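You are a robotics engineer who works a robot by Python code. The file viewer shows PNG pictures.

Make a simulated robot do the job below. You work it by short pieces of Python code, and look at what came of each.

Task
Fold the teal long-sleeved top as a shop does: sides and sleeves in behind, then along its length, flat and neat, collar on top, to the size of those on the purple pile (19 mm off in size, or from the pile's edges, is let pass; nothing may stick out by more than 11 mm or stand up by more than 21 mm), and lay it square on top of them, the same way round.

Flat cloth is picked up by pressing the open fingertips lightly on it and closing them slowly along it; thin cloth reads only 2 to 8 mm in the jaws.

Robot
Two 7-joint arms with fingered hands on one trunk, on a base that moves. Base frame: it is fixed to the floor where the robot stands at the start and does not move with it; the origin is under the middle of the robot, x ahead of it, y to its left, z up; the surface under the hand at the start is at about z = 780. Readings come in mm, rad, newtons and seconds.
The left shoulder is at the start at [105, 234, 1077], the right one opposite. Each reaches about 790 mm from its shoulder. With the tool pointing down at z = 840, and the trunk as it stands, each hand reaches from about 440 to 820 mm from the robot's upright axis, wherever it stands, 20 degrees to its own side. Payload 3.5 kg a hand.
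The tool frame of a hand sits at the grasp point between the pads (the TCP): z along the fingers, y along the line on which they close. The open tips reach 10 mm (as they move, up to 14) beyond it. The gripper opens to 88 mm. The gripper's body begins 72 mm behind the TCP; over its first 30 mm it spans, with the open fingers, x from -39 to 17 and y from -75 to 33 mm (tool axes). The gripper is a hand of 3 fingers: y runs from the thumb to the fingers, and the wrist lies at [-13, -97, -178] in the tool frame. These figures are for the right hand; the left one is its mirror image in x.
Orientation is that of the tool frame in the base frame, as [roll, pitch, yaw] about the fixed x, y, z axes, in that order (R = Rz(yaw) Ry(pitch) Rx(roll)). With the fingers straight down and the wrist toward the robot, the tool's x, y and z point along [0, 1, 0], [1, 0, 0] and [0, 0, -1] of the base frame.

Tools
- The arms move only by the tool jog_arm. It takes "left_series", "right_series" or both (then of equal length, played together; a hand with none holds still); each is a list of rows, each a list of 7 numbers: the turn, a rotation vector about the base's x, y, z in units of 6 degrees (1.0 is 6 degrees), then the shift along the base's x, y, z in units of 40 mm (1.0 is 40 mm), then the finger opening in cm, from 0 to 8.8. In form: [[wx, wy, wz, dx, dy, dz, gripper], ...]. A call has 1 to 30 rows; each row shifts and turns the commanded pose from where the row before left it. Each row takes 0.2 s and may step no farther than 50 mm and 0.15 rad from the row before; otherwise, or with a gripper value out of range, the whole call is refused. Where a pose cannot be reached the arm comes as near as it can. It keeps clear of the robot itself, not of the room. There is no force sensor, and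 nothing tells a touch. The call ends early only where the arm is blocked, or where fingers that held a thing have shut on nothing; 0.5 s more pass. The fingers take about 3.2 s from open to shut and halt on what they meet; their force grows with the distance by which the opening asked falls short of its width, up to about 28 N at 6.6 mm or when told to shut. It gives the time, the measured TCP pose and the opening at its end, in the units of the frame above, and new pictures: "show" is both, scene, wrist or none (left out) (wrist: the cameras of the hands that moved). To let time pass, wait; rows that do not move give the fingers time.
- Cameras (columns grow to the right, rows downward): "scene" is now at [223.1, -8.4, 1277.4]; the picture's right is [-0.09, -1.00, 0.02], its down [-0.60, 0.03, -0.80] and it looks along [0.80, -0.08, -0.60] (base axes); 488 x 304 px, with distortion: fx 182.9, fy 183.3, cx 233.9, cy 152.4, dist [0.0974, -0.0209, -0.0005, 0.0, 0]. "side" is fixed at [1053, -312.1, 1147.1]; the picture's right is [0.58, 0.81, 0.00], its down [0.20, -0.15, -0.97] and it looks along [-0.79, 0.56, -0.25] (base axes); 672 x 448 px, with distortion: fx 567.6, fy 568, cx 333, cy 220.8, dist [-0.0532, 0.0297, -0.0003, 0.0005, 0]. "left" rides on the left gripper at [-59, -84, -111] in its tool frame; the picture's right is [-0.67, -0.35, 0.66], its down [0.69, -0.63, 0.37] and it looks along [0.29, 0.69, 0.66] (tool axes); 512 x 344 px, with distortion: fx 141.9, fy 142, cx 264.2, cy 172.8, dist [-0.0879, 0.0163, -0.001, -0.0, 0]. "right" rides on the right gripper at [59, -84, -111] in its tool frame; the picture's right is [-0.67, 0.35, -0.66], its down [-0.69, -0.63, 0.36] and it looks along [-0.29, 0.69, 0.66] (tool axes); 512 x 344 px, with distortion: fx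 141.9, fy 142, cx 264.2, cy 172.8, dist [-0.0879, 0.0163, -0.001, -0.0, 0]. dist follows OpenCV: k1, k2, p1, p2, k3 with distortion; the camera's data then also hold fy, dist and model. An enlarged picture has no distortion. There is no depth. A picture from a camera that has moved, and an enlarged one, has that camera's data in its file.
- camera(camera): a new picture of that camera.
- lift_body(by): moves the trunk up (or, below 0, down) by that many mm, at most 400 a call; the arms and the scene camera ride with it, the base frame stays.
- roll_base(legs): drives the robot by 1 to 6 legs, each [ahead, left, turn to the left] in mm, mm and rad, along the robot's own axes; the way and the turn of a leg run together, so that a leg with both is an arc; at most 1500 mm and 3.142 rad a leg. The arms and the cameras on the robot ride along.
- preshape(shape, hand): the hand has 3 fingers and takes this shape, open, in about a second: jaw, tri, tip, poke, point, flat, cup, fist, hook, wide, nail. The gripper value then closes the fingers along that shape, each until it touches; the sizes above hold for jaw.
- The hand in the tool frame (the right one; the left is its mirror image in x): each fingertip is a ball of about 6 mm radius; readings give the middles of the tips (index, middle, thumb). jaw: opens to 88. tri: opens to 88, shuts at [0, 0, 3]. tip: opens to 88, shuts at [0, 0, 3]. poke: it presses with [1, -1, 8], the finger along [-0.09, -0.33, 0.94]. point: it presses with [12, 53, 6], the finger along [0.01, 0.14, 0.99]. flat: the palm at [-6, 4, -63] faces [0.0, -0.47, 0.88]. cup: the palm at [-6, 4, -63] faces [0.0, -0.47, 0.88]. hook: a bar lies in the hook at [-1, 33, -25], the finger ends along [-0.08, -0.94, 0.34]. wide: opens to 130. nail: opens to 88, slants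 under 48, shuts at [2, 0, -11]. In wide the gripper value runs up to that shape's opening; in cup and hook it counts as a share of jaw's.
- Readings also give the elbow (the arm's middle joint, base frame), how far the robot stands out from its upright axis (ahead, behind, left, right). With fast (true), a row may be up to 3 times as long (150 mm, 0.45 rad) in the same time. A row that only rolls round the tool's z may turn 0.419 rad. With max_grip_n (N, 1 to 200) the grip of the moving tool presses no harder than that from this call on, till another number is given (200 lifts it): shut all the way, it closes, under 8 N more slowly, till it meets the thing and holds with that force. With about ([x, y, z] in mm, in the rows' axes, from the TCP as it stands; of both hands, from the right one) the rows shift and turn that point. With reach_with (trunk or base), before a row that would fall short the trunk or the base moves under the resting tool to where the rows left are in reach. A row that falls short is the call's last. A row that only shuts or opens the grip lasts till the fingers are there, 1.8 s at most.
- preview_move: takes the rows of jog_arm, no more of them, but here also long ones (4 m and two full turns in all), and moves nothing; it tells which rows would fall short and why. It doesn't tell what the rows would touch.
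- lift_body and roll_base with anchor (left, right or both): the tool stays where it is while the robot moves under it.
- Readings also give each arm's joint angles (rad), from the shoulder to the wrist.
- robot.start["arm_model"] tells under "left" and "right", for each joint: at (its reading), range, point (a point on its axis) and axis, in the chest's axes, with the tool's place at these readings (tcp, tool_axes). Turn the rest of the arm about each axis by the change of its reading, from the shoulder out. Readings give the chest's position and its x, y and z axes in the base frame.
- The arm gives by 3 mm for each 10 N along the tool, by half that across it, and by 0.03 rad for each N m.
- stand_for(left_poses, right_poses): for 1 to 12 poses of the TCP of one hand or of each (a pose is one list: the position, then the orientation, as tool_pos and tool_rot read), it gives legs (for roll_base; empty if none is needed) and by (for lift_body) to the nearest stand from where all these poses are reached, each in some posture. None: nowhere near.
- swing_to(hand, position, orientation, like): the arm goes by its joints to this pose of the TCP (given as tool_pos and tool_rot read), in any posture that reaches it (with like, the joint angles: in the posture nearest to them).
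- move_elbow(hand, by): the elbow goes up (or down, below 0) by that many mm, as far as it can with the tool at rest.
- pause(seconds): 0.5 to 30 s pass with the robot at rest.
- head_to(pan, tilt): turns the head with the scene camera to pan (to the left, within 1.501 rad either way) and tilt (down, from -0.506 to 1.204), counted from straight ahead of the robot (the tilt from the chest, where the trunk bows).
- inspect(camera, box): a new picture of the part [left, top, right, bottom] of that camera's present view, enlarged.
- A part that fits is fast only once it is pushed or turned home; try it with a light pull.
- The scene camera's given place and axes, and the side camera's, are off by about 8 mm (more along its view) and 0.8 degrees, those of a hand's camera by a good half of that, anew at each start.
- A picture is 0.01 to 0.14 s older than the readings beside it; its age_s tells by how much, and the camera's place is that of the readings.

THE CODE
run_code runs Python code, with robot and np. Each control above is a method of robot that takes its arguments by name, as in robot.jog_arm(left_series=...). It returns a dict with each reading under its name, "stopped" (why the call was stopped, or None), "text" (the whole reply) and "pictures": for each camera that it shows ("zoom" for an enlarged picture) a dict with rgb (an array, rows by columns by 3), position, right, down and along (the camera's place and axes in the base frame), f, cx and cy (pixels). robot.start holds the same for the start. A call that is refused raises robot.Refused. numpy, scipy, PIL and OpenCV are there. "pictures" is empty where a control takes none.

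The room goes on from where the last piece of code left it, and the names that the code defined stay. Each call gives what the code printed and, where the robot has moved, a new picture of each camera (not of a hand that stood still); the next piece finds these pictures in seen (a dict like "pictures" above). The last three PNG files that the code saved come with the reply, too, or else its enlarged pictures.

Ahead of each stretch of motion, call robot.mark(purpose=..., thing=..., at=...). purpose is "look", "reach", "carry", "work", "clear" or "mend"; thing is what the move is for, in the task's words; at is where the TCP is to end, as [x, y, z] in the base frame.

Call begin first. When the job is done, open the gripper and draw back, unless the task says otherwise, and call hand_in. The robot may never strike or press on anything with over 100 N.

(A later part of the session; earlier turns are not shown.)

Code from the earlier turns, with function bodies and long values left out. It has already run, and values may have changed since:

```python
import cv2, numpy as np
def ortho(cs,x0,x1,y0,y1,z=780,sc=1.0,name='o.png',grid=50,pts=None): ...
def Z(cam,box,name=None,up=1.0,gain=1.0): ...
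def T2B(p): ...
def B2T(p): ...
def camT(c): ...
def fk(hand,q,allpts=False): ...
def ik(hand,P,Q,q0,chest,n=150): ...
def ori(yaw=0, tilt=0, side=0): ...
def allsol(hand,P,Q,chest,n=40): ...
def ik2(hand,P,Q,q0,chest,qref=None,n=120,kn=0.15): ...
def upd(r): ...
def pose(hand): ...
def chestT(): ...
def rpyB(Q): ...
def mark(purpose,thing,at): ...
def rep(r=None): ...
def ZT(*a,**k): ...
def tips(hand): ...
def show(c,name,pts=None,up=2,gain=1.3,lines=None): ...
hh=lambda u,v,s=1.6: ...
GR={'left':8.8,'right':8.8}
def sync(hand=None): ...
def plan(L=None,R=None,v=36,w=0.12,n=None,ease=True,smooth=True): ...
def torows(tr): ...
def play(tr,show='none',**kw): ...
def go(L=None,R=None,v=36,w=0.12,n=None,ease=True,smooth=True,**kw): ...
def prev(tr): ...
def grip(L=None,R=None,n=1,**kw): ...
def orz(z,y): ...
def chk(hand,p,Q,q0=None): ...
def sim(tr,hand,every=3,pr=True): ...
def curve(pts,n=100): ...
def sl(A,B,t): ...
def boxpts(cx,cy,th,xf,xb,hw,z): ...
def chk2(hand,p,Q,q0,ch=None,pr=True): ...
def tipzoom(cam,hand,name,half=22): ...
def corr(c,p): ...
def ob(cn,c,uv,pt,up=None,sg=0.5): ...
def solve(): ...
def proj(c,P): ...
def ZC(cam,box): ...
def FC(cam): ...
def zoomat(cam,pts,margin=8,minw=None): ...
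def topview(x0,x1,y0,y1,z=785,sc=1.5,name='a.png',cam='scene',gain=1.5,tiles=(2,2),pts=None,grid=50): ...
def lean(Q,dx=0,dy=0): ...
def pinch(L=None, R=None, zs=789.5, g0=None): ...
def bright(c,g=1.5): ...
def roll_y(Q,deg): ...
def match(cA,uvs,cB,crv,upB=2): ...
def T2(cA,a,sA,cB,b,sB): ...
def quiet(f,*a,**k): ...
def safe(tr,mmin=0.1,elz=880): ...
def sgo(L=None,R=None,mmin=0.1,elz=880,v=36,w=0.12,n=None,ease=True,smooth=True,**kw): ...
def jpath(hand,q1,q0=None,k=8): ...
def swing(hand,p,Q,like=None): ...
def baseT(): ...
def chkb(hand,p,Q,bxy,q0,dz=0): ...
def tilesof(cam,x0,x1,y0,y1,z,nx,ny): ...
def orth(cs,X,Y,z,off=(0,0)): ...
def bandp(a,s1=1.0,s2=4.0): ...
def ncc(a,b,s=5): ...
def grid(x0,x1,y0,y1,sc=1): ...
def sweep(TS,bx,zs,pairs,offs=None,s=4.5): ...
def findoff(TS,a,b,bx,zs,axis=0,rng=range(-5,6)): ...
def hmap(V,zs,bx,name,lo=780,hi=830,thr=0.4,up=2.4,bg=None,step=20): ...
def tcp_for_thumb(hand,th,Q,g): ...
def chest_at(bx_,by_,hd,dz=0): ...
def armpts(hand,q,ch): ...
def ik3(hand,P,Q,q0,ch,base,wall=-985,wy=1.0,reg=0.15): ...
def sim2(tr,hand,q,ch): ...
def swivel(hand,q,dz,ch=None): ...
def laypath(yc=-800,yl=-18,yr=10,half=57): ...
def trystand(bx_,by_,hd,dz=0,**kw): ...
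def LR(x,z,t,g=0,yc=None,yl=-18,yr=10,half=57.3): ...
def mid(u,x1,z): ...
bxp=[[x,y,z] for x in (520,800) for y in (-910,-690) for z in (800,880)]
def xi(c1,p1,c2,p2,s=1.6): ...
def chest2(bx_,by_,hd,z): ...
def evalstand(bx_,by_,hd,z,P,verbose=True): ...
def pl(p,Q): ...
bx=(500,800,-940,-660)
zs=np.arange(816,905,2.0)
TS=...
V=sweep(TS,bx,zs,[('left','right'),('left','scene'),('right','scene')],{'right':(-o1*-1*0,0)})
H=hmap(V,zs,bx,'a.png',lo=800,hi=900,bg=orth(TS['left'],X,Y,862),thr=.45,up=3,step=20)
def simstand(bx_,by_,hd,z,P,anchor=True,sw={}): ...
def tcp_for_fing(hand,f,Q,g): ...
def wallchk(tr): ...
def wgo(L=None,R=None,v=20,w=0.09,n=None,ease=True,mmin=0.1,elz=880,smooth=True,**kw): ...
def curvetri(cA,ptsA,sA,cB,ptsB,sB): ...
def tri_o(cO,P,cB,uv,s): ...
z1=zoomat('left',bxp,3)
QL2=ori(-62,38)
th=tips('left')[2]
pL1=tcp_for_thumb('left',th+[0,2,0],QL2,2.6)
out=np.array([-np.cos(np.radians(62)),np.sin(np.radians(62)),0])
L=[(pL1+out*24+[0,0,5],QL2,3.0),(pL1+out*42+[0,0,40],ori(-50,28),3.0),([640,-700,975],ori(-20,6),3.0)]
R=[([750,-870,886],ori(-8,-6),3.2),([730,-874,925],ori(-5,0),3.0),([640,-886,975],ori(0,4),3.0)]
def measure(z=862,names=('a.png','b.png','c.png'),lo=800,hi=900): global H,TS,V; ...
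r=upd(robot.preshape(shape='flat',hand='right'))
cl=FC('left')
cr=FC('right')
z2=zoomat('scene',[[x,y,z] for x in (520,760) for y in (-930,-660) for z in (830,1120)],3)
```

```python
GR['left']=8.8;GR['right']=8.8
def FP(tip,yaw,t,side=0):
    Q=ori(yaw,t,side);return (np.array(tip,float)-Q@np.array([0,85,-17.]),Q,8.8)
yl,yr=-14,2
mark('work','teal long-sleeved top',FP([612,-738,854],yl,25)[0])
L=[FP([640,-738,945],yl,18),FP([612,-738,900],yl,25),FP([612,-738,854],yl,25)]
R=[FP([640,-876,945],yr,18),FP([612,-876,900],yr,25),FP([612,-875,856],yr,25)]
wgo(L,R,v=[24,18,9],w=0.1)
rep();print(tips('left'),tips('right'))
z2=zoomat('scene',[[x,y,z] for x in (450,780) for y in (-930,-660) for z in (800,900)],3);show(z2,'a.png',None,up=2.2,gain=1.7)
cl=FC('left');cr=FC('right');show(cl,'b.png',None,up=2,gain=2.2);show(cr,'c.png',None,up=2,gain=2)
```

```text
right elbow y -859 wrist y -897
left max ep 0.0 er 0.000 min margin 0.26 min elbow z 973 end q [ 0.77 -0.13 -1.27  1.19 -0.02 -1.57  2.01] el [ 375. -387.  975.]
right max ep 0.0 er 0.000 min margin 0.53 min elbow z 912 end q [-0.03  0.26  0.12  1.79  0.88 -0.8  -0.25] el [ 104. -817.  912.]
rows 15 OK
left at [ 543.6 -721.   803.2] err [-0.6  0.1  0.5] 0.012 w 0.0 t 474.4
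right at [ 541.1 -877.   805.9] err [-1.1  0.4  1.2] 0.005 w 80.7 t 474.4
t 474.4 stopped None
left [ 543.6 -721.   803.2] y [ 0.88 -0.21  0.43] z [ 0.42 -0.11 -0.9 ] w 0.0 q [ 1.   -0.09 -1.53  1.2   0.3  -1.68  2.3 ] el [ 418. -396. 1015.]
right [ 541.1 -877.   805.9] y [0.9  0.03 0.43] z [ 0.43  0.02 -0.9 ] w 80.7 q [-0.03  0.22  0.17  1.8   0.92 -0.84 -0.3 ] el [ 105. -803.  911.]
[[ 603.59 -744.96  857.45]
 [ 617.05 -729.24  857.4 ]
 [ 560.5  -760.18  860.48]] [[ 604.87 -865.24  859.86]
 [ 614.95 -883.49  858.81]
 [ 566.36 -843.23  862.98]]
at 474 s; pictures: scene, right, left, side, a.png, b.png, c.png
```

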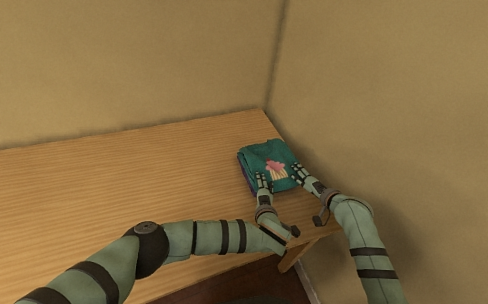

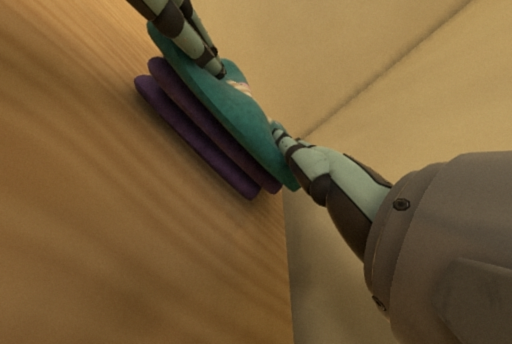

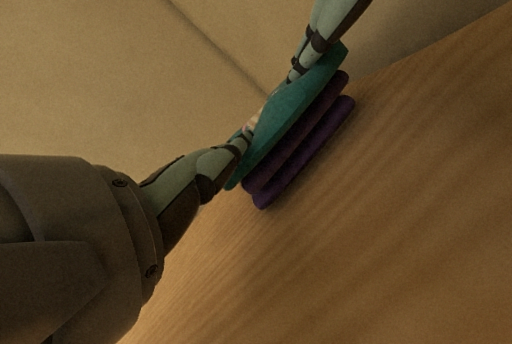

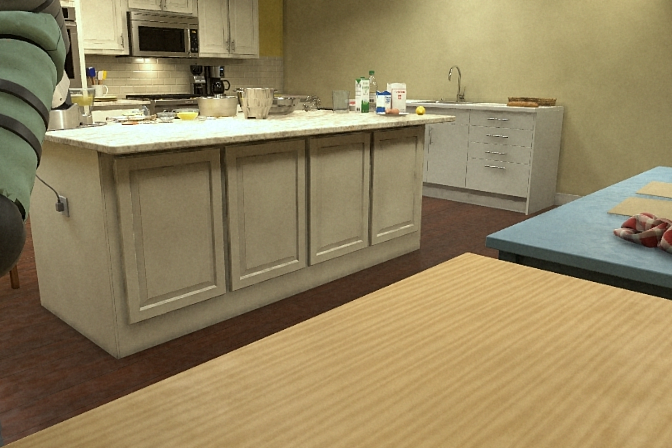

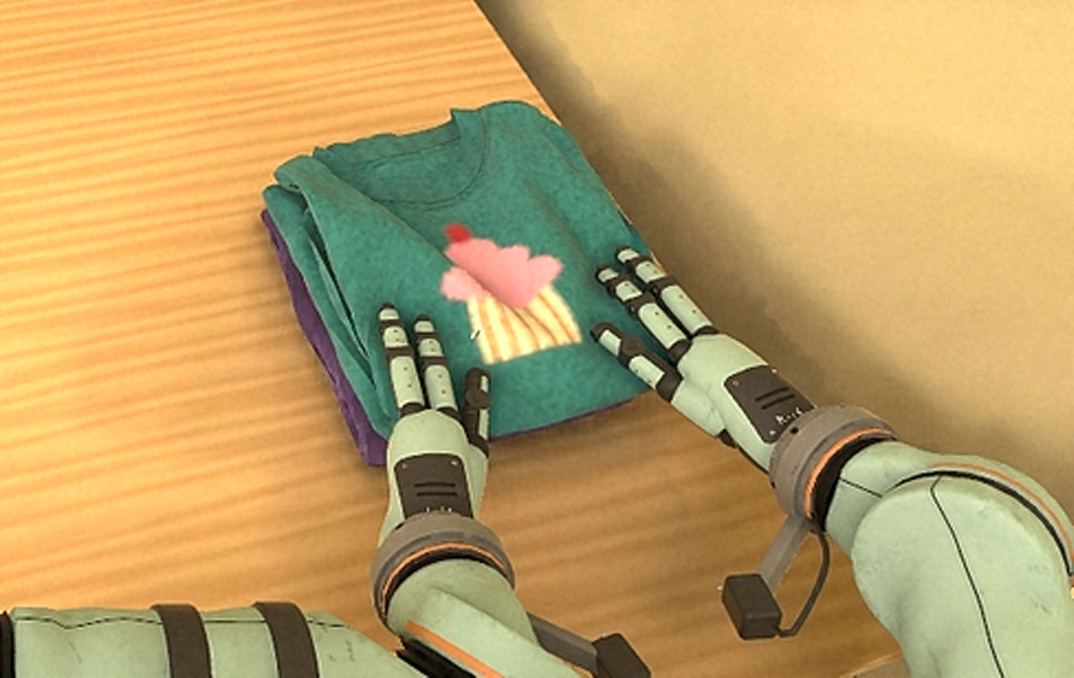

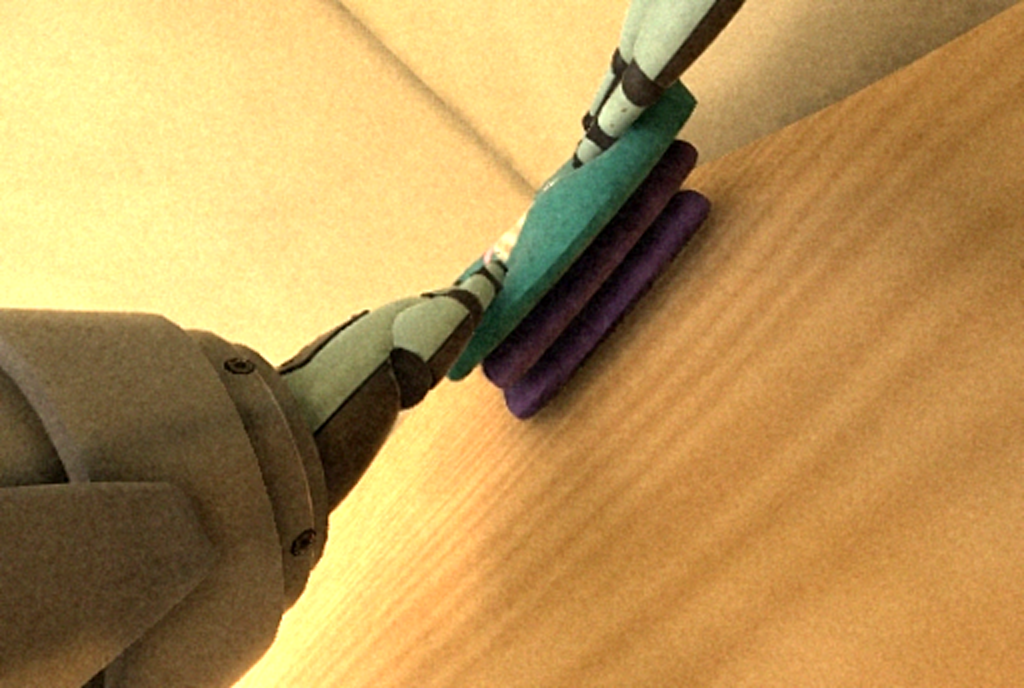

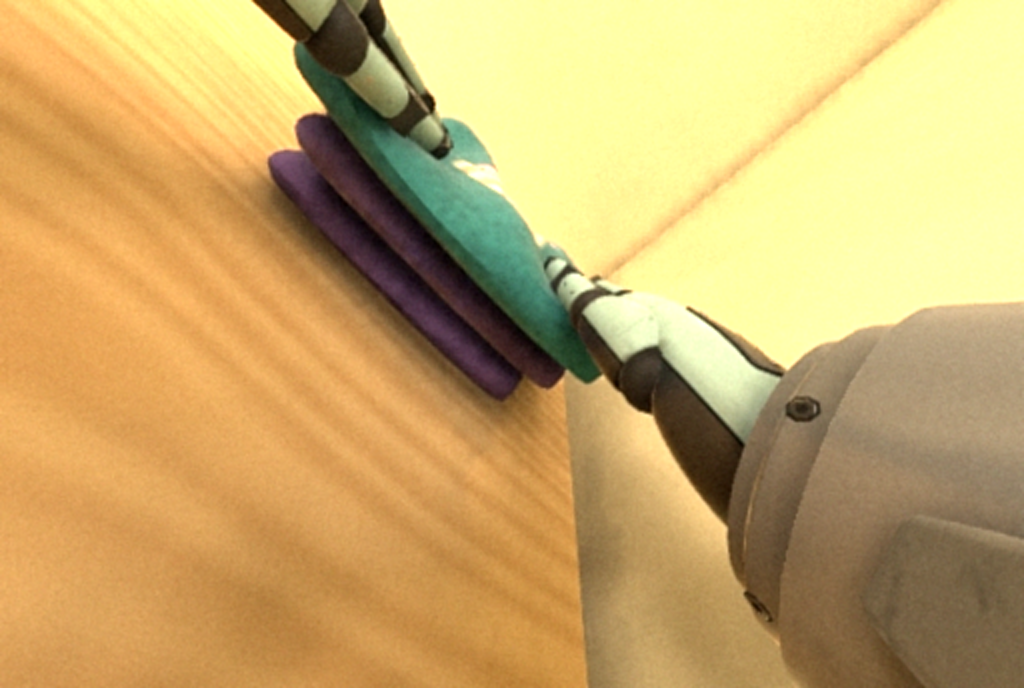

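```python
wgo([FP([612,-738,849],yl,25),FP([612,-738,849],yl,25)],[FP([612,-874,850],yr,25),FP([612,-874,850],yr,25)],n=4)
L=[FP([615,-738,890],yl,23),FP([672,-738,912],yl,14)]
R=[FP([615,-872,890],yr,23),FP([672,-868,912],yr,14)]
wgo(L,R,v=[14,18],w=0.1)
z2=zoomat('scene',[[x,y,z] for x in (450,780) for y in (-930,-660) for z in (800,900)],3);show(z2,'a.png',None,up=2.2,gain=1.7)
zl=zoomat('left',bxp,3);zr=zoomat('right',bxp,3);show(zl,'b.png',None,up=2,gain=2.2);show(zr,'c.png',None,up=2,gain=2)
print(zl['position'],zr['position'])
```

```text
right elbow y -807 wrist y -895
left max ep 0.0 er 0.000 min margin 0.31 min elbow z 1015 end q [ 0.99 -0.1  -1.53  1.16  0.29 -1.65  2.29] el [ 413. -400. 1015.]
right max ep 0.0 er 0.000 min margin 0.62 min elbow z 910 end q [-0.02  0.22  0.15  1.77  0.9  -0.8  -0.31] el [ 106. -807.  910.]
rows 4 OK
left at [ 543.5 -720.9  799.8] err [-0.7  0.2  2.1] 0.018 w 0.0 t 475.7
right at [ 541.6 -876.   801.1] err [-0.6  0.5  2.4] 0.011 w 0.0 t 475.7
right elbow y -829 wrist y -895
left max ep 0.0 er 0.000 min margin 0.31 min elbow z 1018 end q [ 1.15  0.02 -1.29  1.27  0.62 -1.64  2.  ] el [ 456. -389. 1061.]
right max ep 0.0 er 0.000 min margin 0.60 min elbow z 910 end q [ 0.27  0.27  0.15  1.81  0.83 -1.36  0.16] el [ 194. -829.  925.]
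rows 8 OK
left at [ 595.5 -718.8  875.3] err [-0.5  0.2  0.4] 0.008 w 80.7 t 478.1
right at [ 593.4 -870.5  876.1] err [-0.3  0.2  1.2] 0.005 w 80.7 t 478.1
[ 469.88 -751.51  964.76] [ 480.13 -813.68  966.08]
at 478 s; pictures: scene, right, left, side, a.png, b.png, c.png
```

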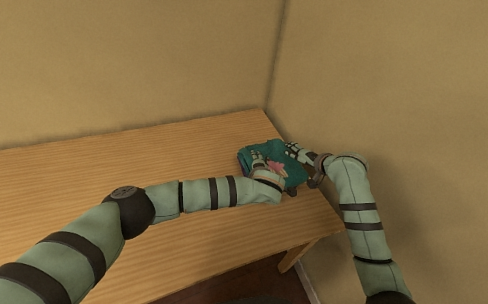

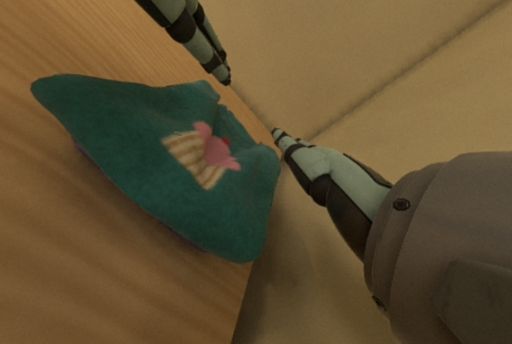

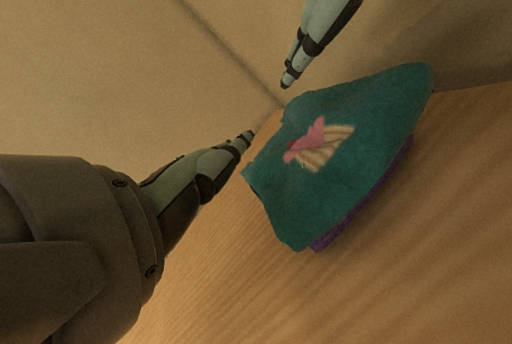

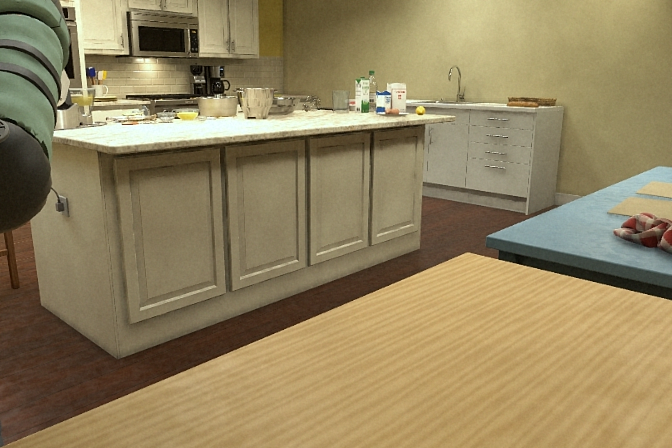

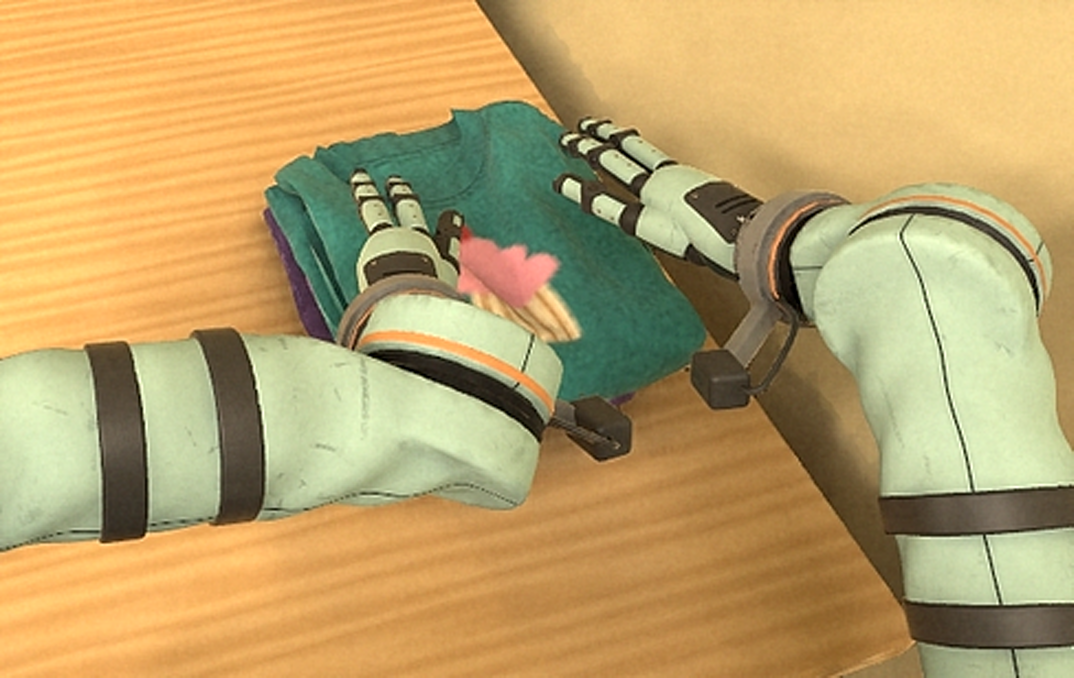

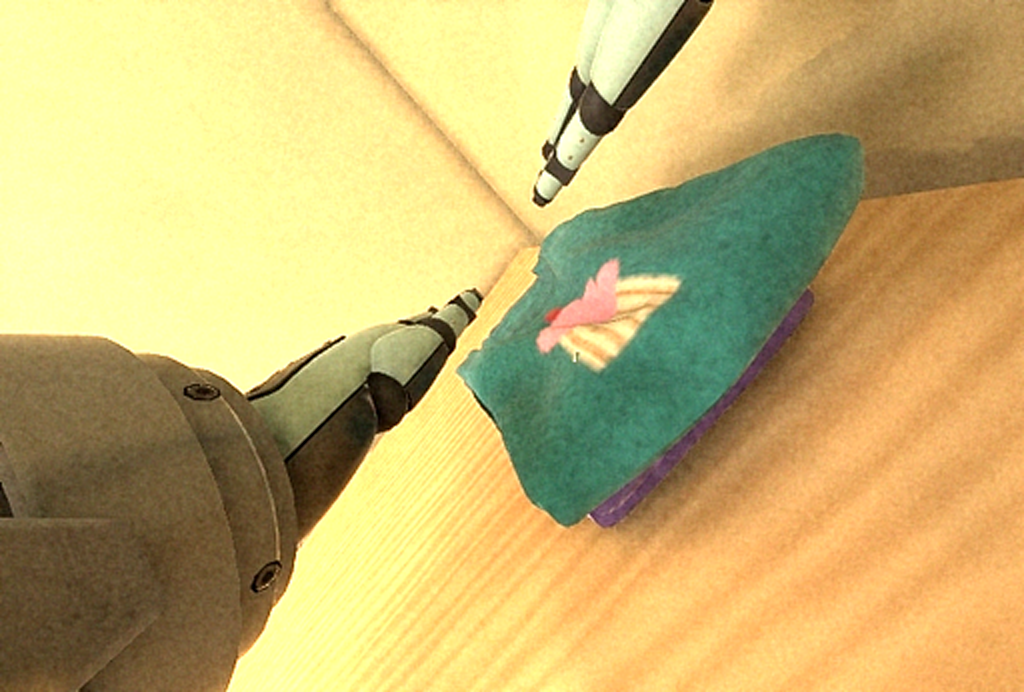

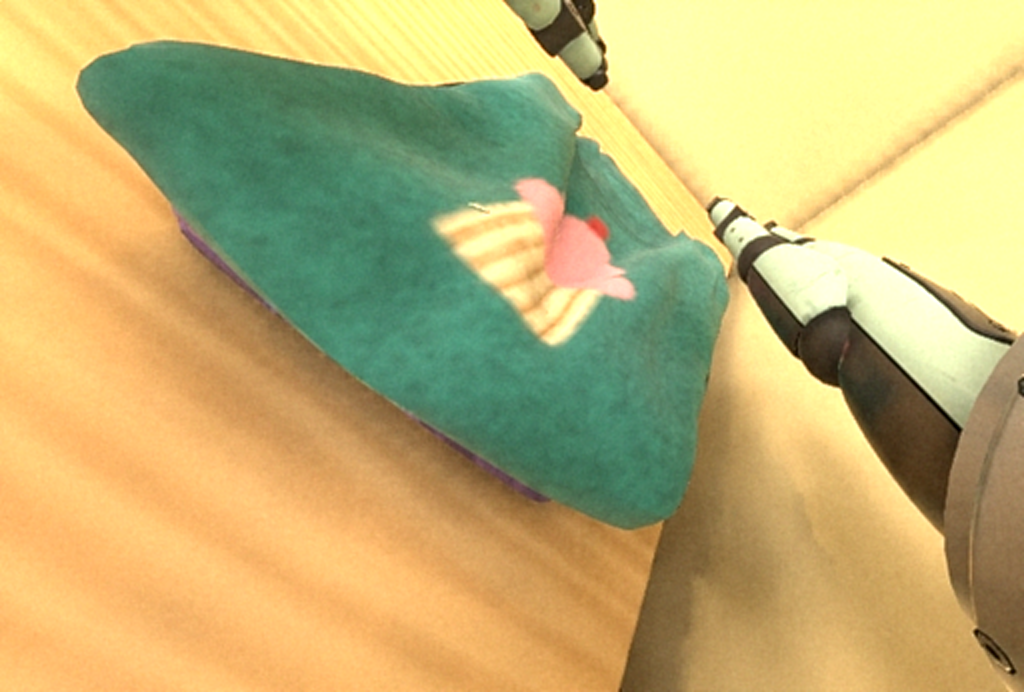

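```python
measure()
```

```text
{'scene': array([ 267., -528., 1403.]), 'left': array([ 470., -752.,  965.]), 'right': array([ 480., -814.,  966.])}
at 478 s; pictures: a.png, b.png, c.png
```

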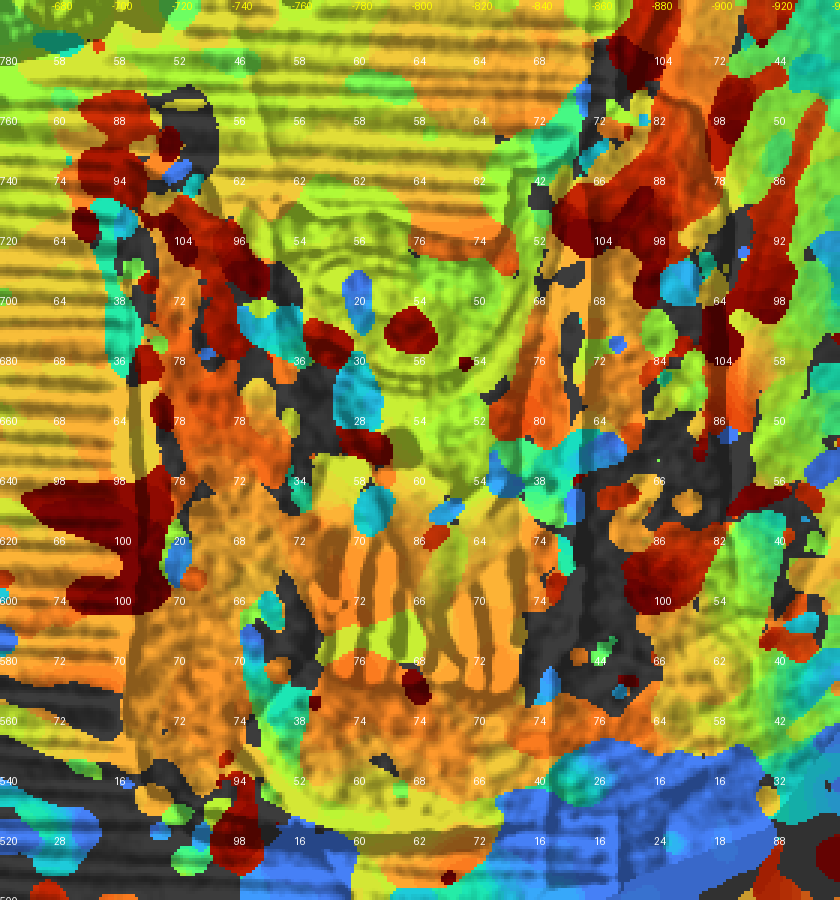

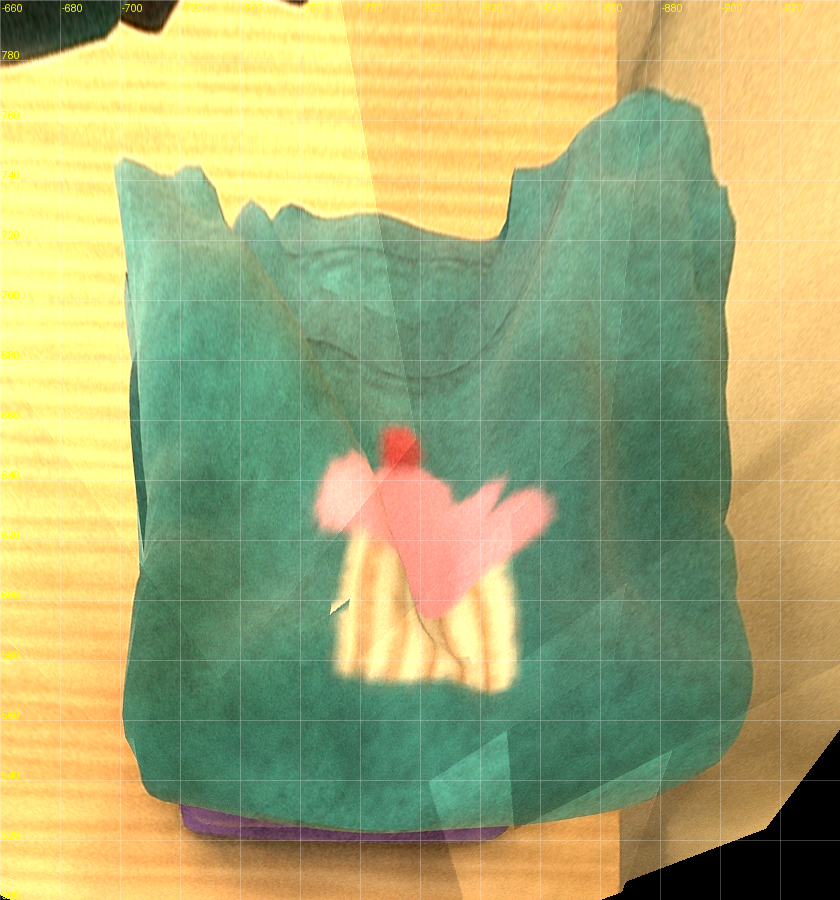

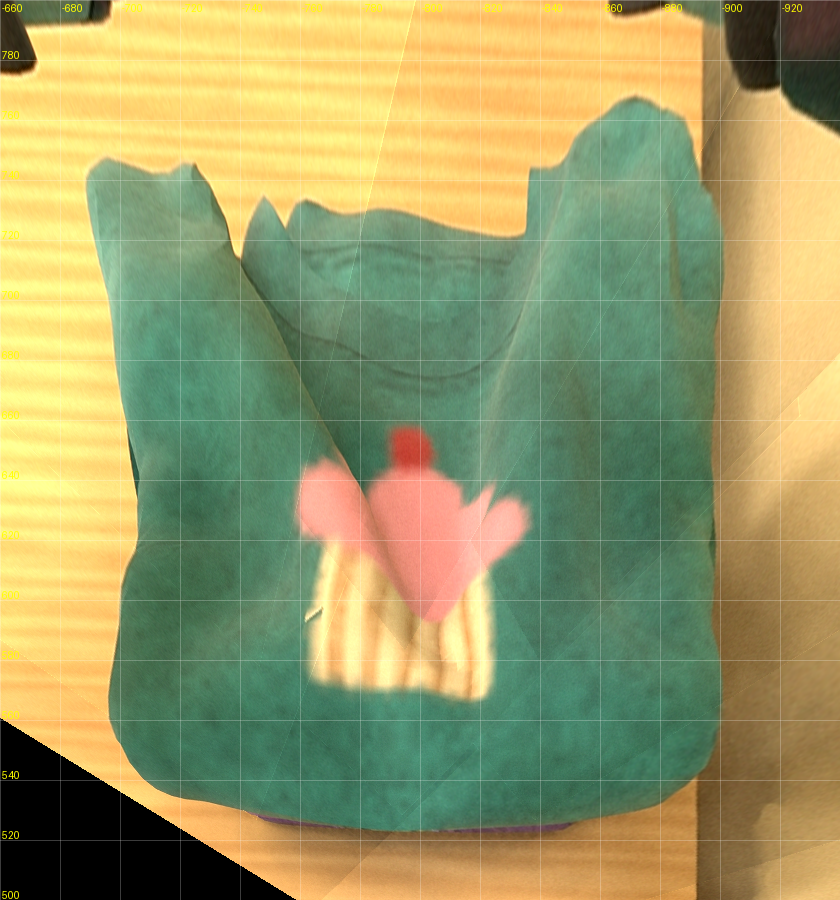

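```python
X,Y=grid(*bx)
o=findoff(TS,'left','right',(550,640,-870,-730),zs,0,range(-3,4))
V1=sweep(TS,bx,zs,[('left','right')],{'right':(o,0)})
H=hmap(V1,zs,bx,'a.png',lo=800,hi=900,bg=orth(TS['left'],X,Y,868),thr=.45,up=3,step=20)
```

```text
left right {-3: np.float32(0.486), -2: np.float32(0.529), -1: np.float32(0.544), 0: np.float32(0.516), 1: np.float32(0.475), 2: np.float32(0.446), 3: np.float32(0.431)}
at 478 s; pictures: a.png
```

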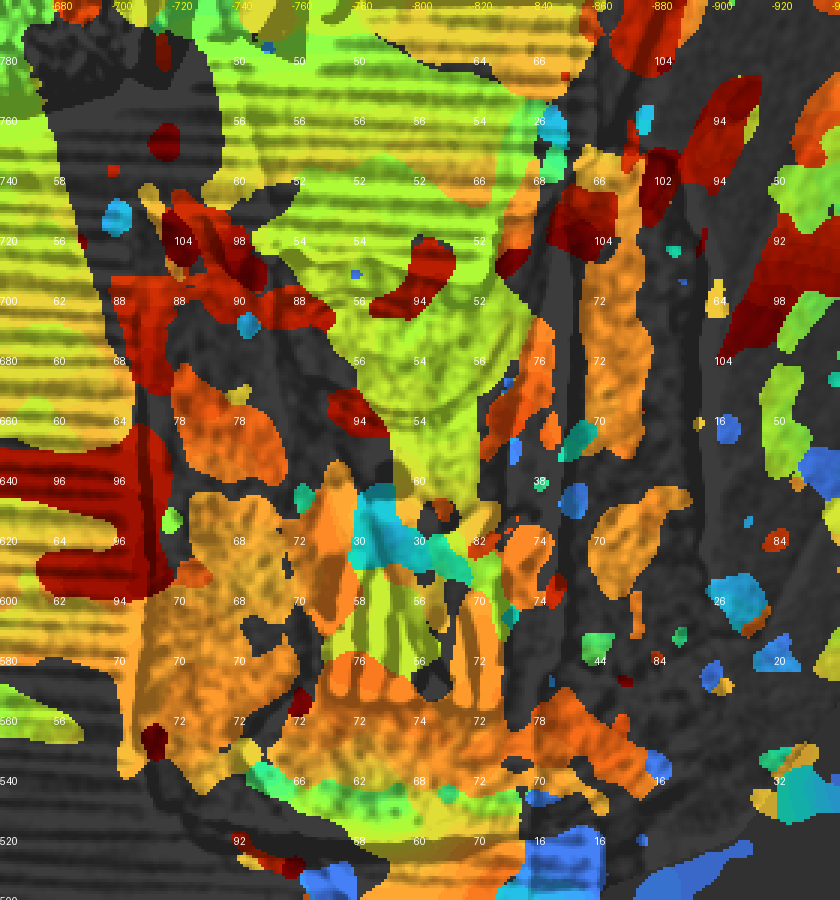

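```python
mark('work','teal long-sleeved top',FP([700,-730,848],yl,16)[0])
L=[FP([700,-746,886],yl,16),FP([700,-738,868],yl,16),FP([700,-732,856],yl,16),FP([700,-731,846],yl,16),FP([700,-731,846],yl,16)]
R=[FP([700,-870,886],yr,16),FP([700,-870,868],yr,16),FP([700,-869,856],yr,16),FP([700,-869,846],yr,16),FP([700,-869,846],yr,16)]
wgo(L,R,v=[16,9,7,5,5],w=0.1)
print(tips('left'),tips('right'))
z2=zoomat('scene',[[x,y,z] for x in (520,780) for y in (-930,-660) for z in (800,900)],3);show(z2,'a.png',None,up=2.2,gain=1.7)
L=[FP([703,-731,885],yl,14),FP([746,-728,895],yl,11)]
R=[FP([703,-869,885],yr,14),FP([753,-868,895],yr,11)]
wgo(L,R,v=[14,16],w=0.1)
z2=zoomat('scene',[[x,y,z] for x in (520,780) for y in (-930,-660) for z in (800,900)],3)
zl=zoomat('left',bxp,3);zr=zoomat('right',bxp,3);show(zl,'b.png',None,up=2,gain=2.2);show(zr,'c.png',None,up=2,gain=2)
```

```text
right elbow y -828 wrist y -890
left max ep 0.0 er 0.000 min margin 0.37 min elbow z 1059 end q [ 1.17 -0.03 -1.49  1.    0.51 -1.34  2.06] el [ 450. -403. 1059.]
right max ep 0.0 er 0.000 min margin 0.65 min elbow z 925 end q [ 0.28  0.26  0.09  1.54  0.75 -1.   -0.03] el [ 202. -828.  926.]
rows 11 OK
left at [ 624.7 -712.6  807.1] err [-0.6 -0.2  0.9] 0.009 w 0.0 t 480.9
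right at [ 622.8 -871.6  808.1] err [-0.3  0.1  1.9] 0.013 w 0.0 t 480.9
[[ 692.46 -739.5   850.41]
 [ 706.33 -723.05  853.89]
 [ 649.94 -753.63  859.31]] [[ 695.05 -858.97  852.18]
 [ 704.1  -877.94  850.15]
 [ 655.85 -836.27  859.84]]
right elbow y -832 wrist y -889
left max ep 0.0 er 0.000 min margin 0.38 min elbow z 1060 end q [ 1.29  0.04 -1.37  0.99  0.73 -1.31  1.84] el [ 474. -398. 1095.]
right max ep 0.0 er 0.000 min margin 0.63 min elbow z 924 end q [ 0.52  0.27  0.11  1.45  0.76 -1.26  0.12] el [ 270. -832.  954.]
rows 8 OK
left at [ 668.1 -708.9  862.2] err [-0.1 -0.4  0.1] 0.002 w 0.0 t 484.0
right at [ 673.  -870.6  862.5] err [0.2 0.2 0.4] 0.004 w 80.7 t 484.0
at 484 s; pictures: scene, right, left, side, a.png, b.png, c.png
```

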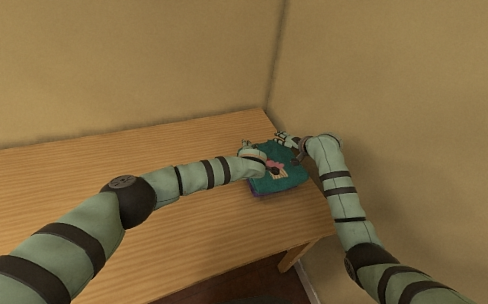

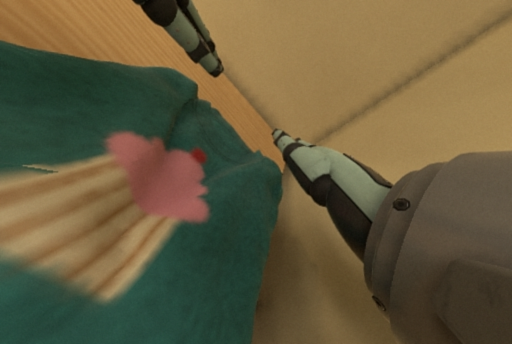

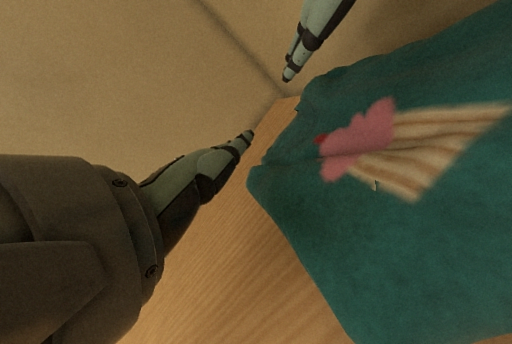

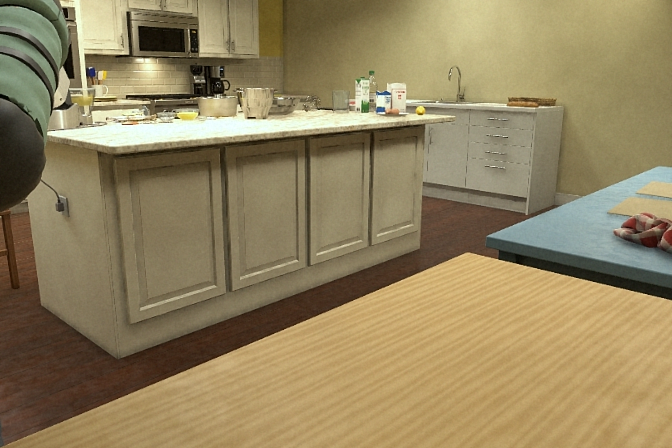

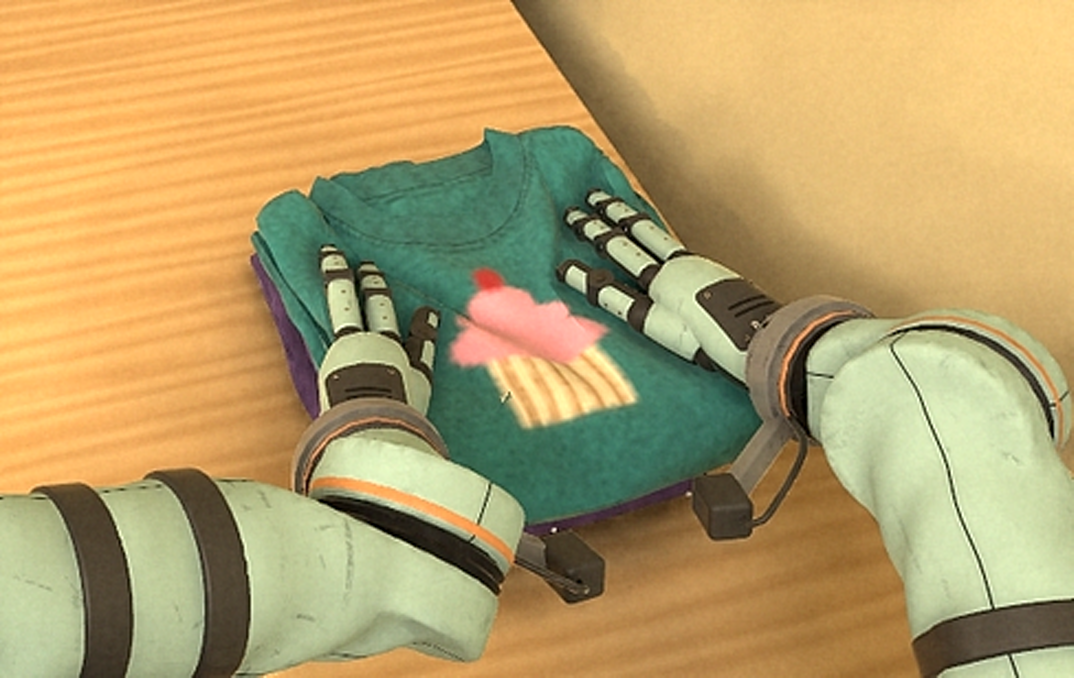

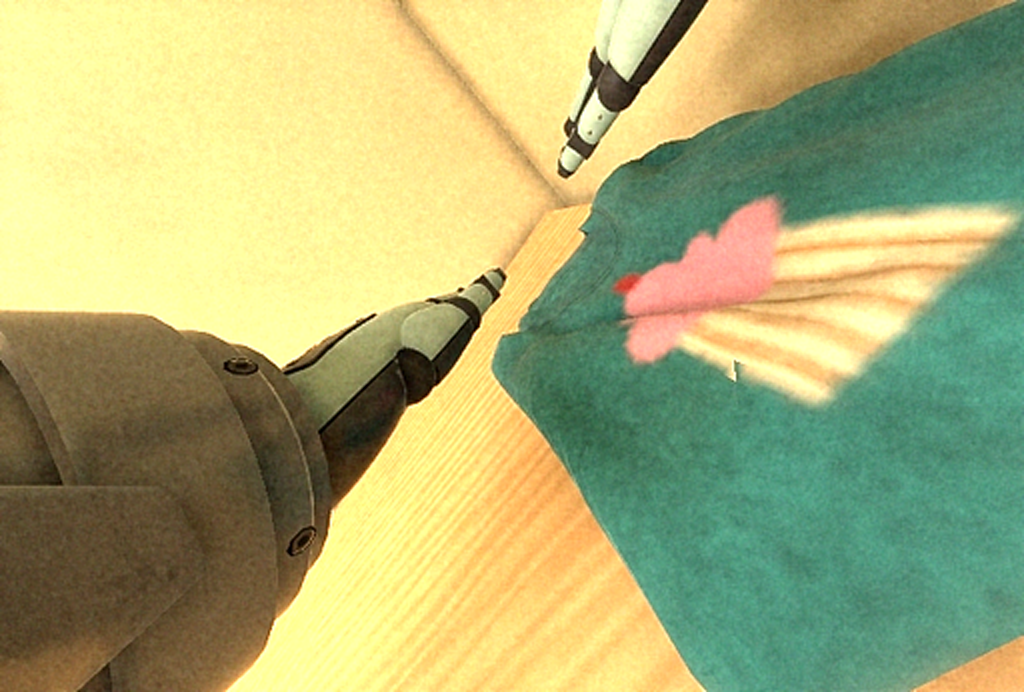

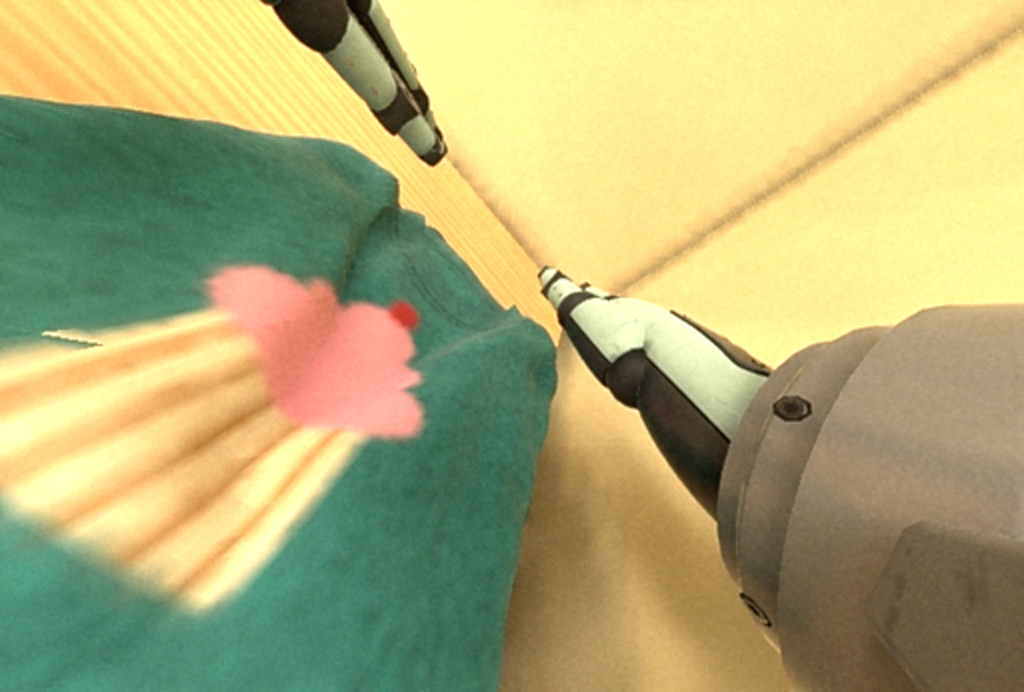

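```python
mark('work','teal long-sleeved top',FP([738,-722,841],yl,12)[0])
L=[FP([739,-723,868],yl,12),FP([738,-723,841],yl,12),FP([738,-723,841],yl,12)]
R=[FP([749,-869,868],yr,12),FP([748,-867,841],yr,12),FP([748,-867,841],yr,12)]
wgo(L,R,v=[12,7,5],w=0.1)
print(tips('left'),tips('right'))
mark('clear','teal long-sleeved top',[640,-690,960])
L=[FP([738,-722,885],yl,12),([650,-690,960],ori(-22,4),8.8)]
R=[FP([748,-867,885],yr,12),([650,-892,960],ori(0,2),8.8)]
wgo(L,R,v=[14,22],w=0.1)
measure()
```

```text
right elbow y -829 wrist y -889
left max ep 0.0 er 0.000 min margin 0.38 min elbow z 1069 end q [ 1.21 -0.02 -1.45  0.87  0.59 -1.19  1.89] el [ 457. -405. 1069.]
right max ep 0.0 er 0.000 min margin 0.66 min elbow z 945 end q [ 0.46  0.26  0.07  1.34  0.72 -1.04  0.01] el [ 256. -829.  945.]
rows 9 OK
left at [ 660.9 -704.4  807.7] err [ 0.1 -0.7  1. ] 0.009 w 0.0 t 486.2
right at [ 667.8 -869.6  807.9] err [-0.6  0.2  1.2] 0.005 w 0.0 t 486.2
[[ 731.09 -732.4   847.21]
 [ 744.25 -716.2   844.63]
 [ 689.52 -746.36  857.38]] [[ 743.   -857.16  847.  ]
 [ 751.88 -875.25  843.57]
 [ 704.18 -833.75  857.25]]
right elbow y -849 wrist y -905
left max ep 0.0 er 0.000 min margin 0.38 min elbow z 1068 end q [ 1.38  0.24 -1.2   1.34  1.07 -1.53  1.67] el [ 508. -354. 1137.]
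right max ep 0.0 er 0.000 min margin 0.63 min elbow z 944 end q [ 0.67  0.33  0.21  1.6   0.97 -1.87  0.44] el [ 308. -849.  986.]
rows 10 OK
left at [ 650.4 -689.9  960.6] err [0.4 0.1 0.6] 0.005 w 0.0 t 489.1
right at [ 650.  -891.7  960.2] err [-0.   0.3  0.2] 0.008 w 80.7 t 489.1
{'scene': array([ 269., -528., 1402.]), 'left': array([ 537., -712., 1068.]), 'right': array([ 559., -831., 1071.])}
at 489 s; pictures: scene, right, left, side, a.png, b.png, c.png
```

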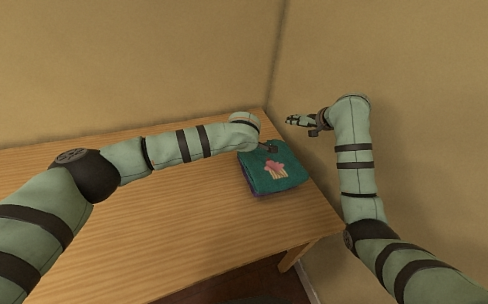

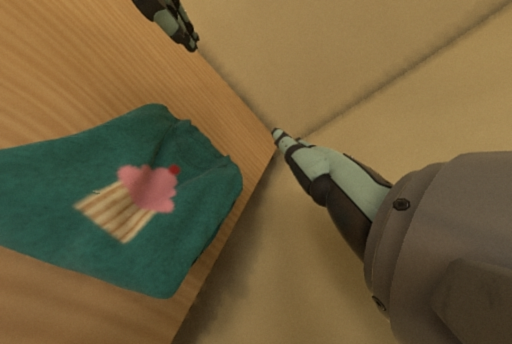

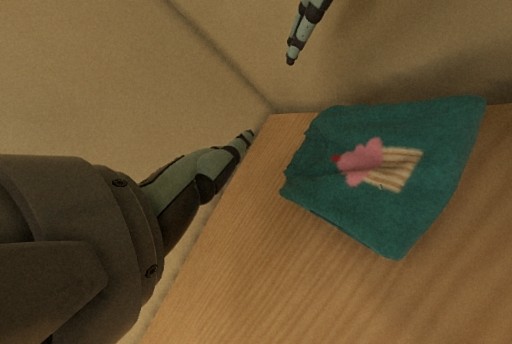

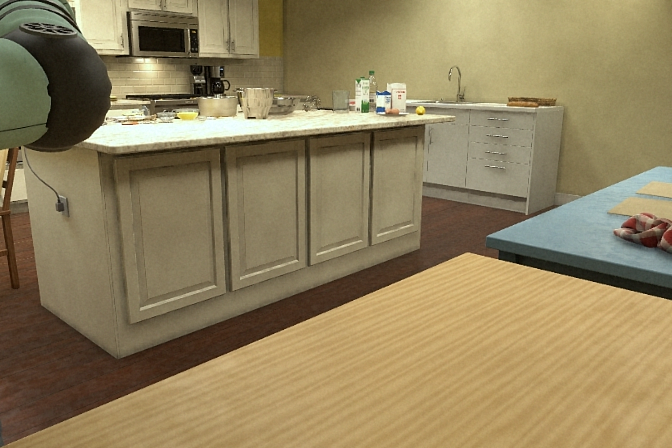

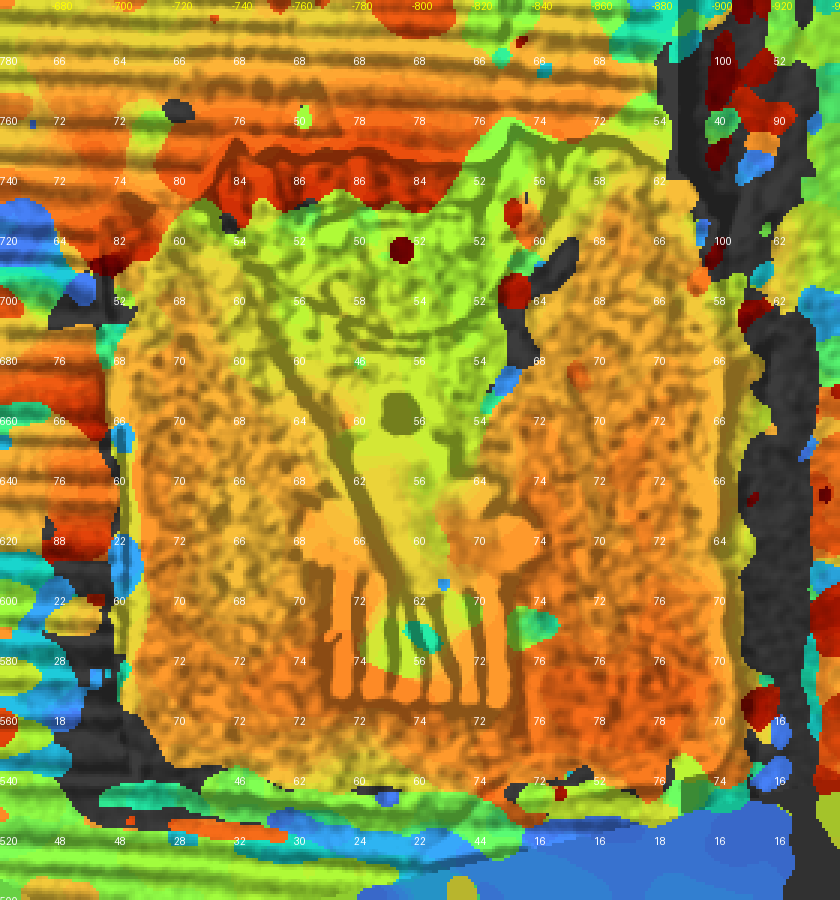

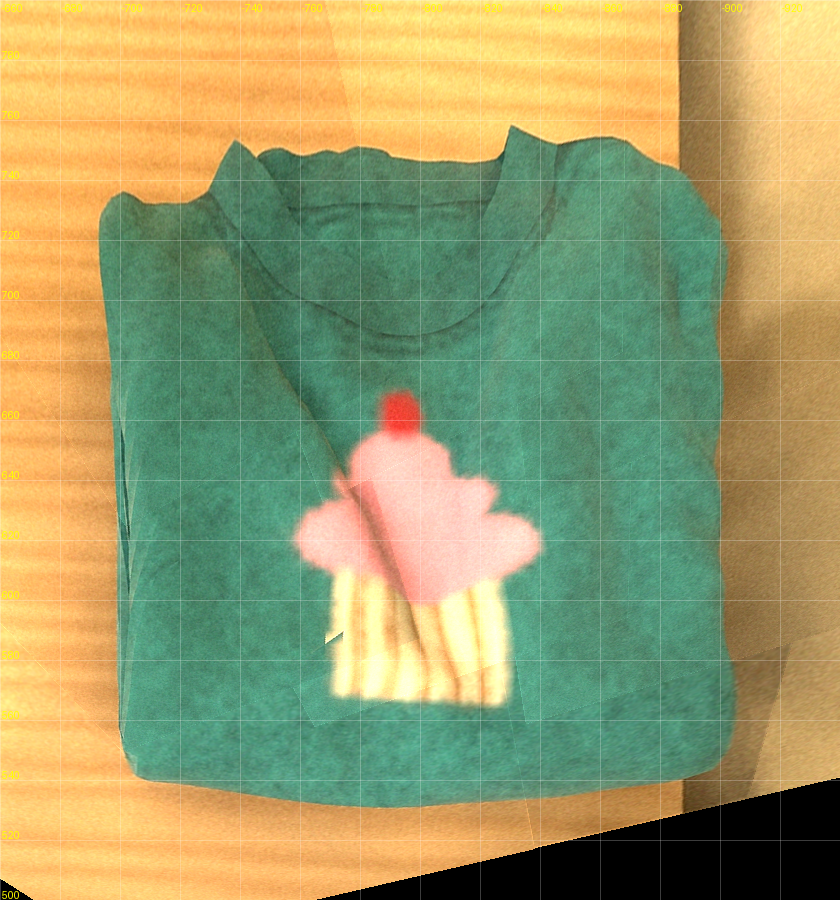

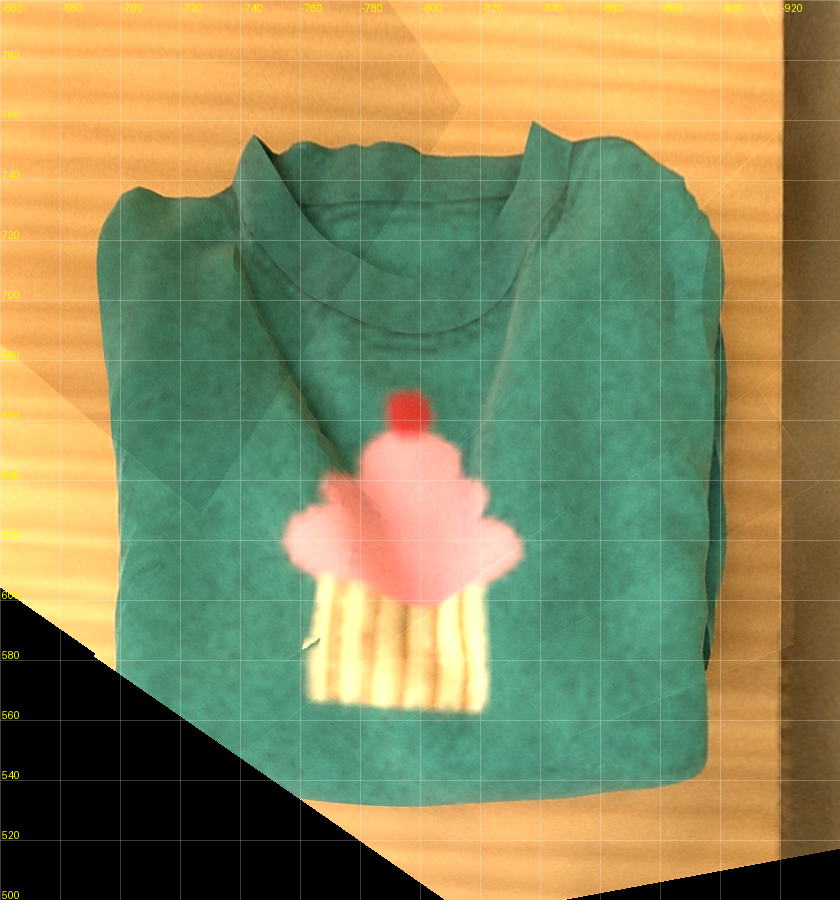

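```python
z2=zoomat('scene',[[x,y,z] for x in (525,770) for y in (-910,-690) for z in (790,880)],2);show(z2,'a.png',None,up=2.4,gain=1.8)
z3=zoomat('scene',[[x,y,z] for x in (525,620) for y in (-800,-690) for z in (790,880)],2);show(z3,'b.png',None,up=2.4,gain=2)
z4=zoomat('right',[[x,y,z] for x in (540,760) for y in (-910,-880) for z in (830,880)],2);show(z4,'c.png',None,up=2.4,gain=2.2)
```

```text
at 489 s; pictures: a.png, b.png, c.png
```

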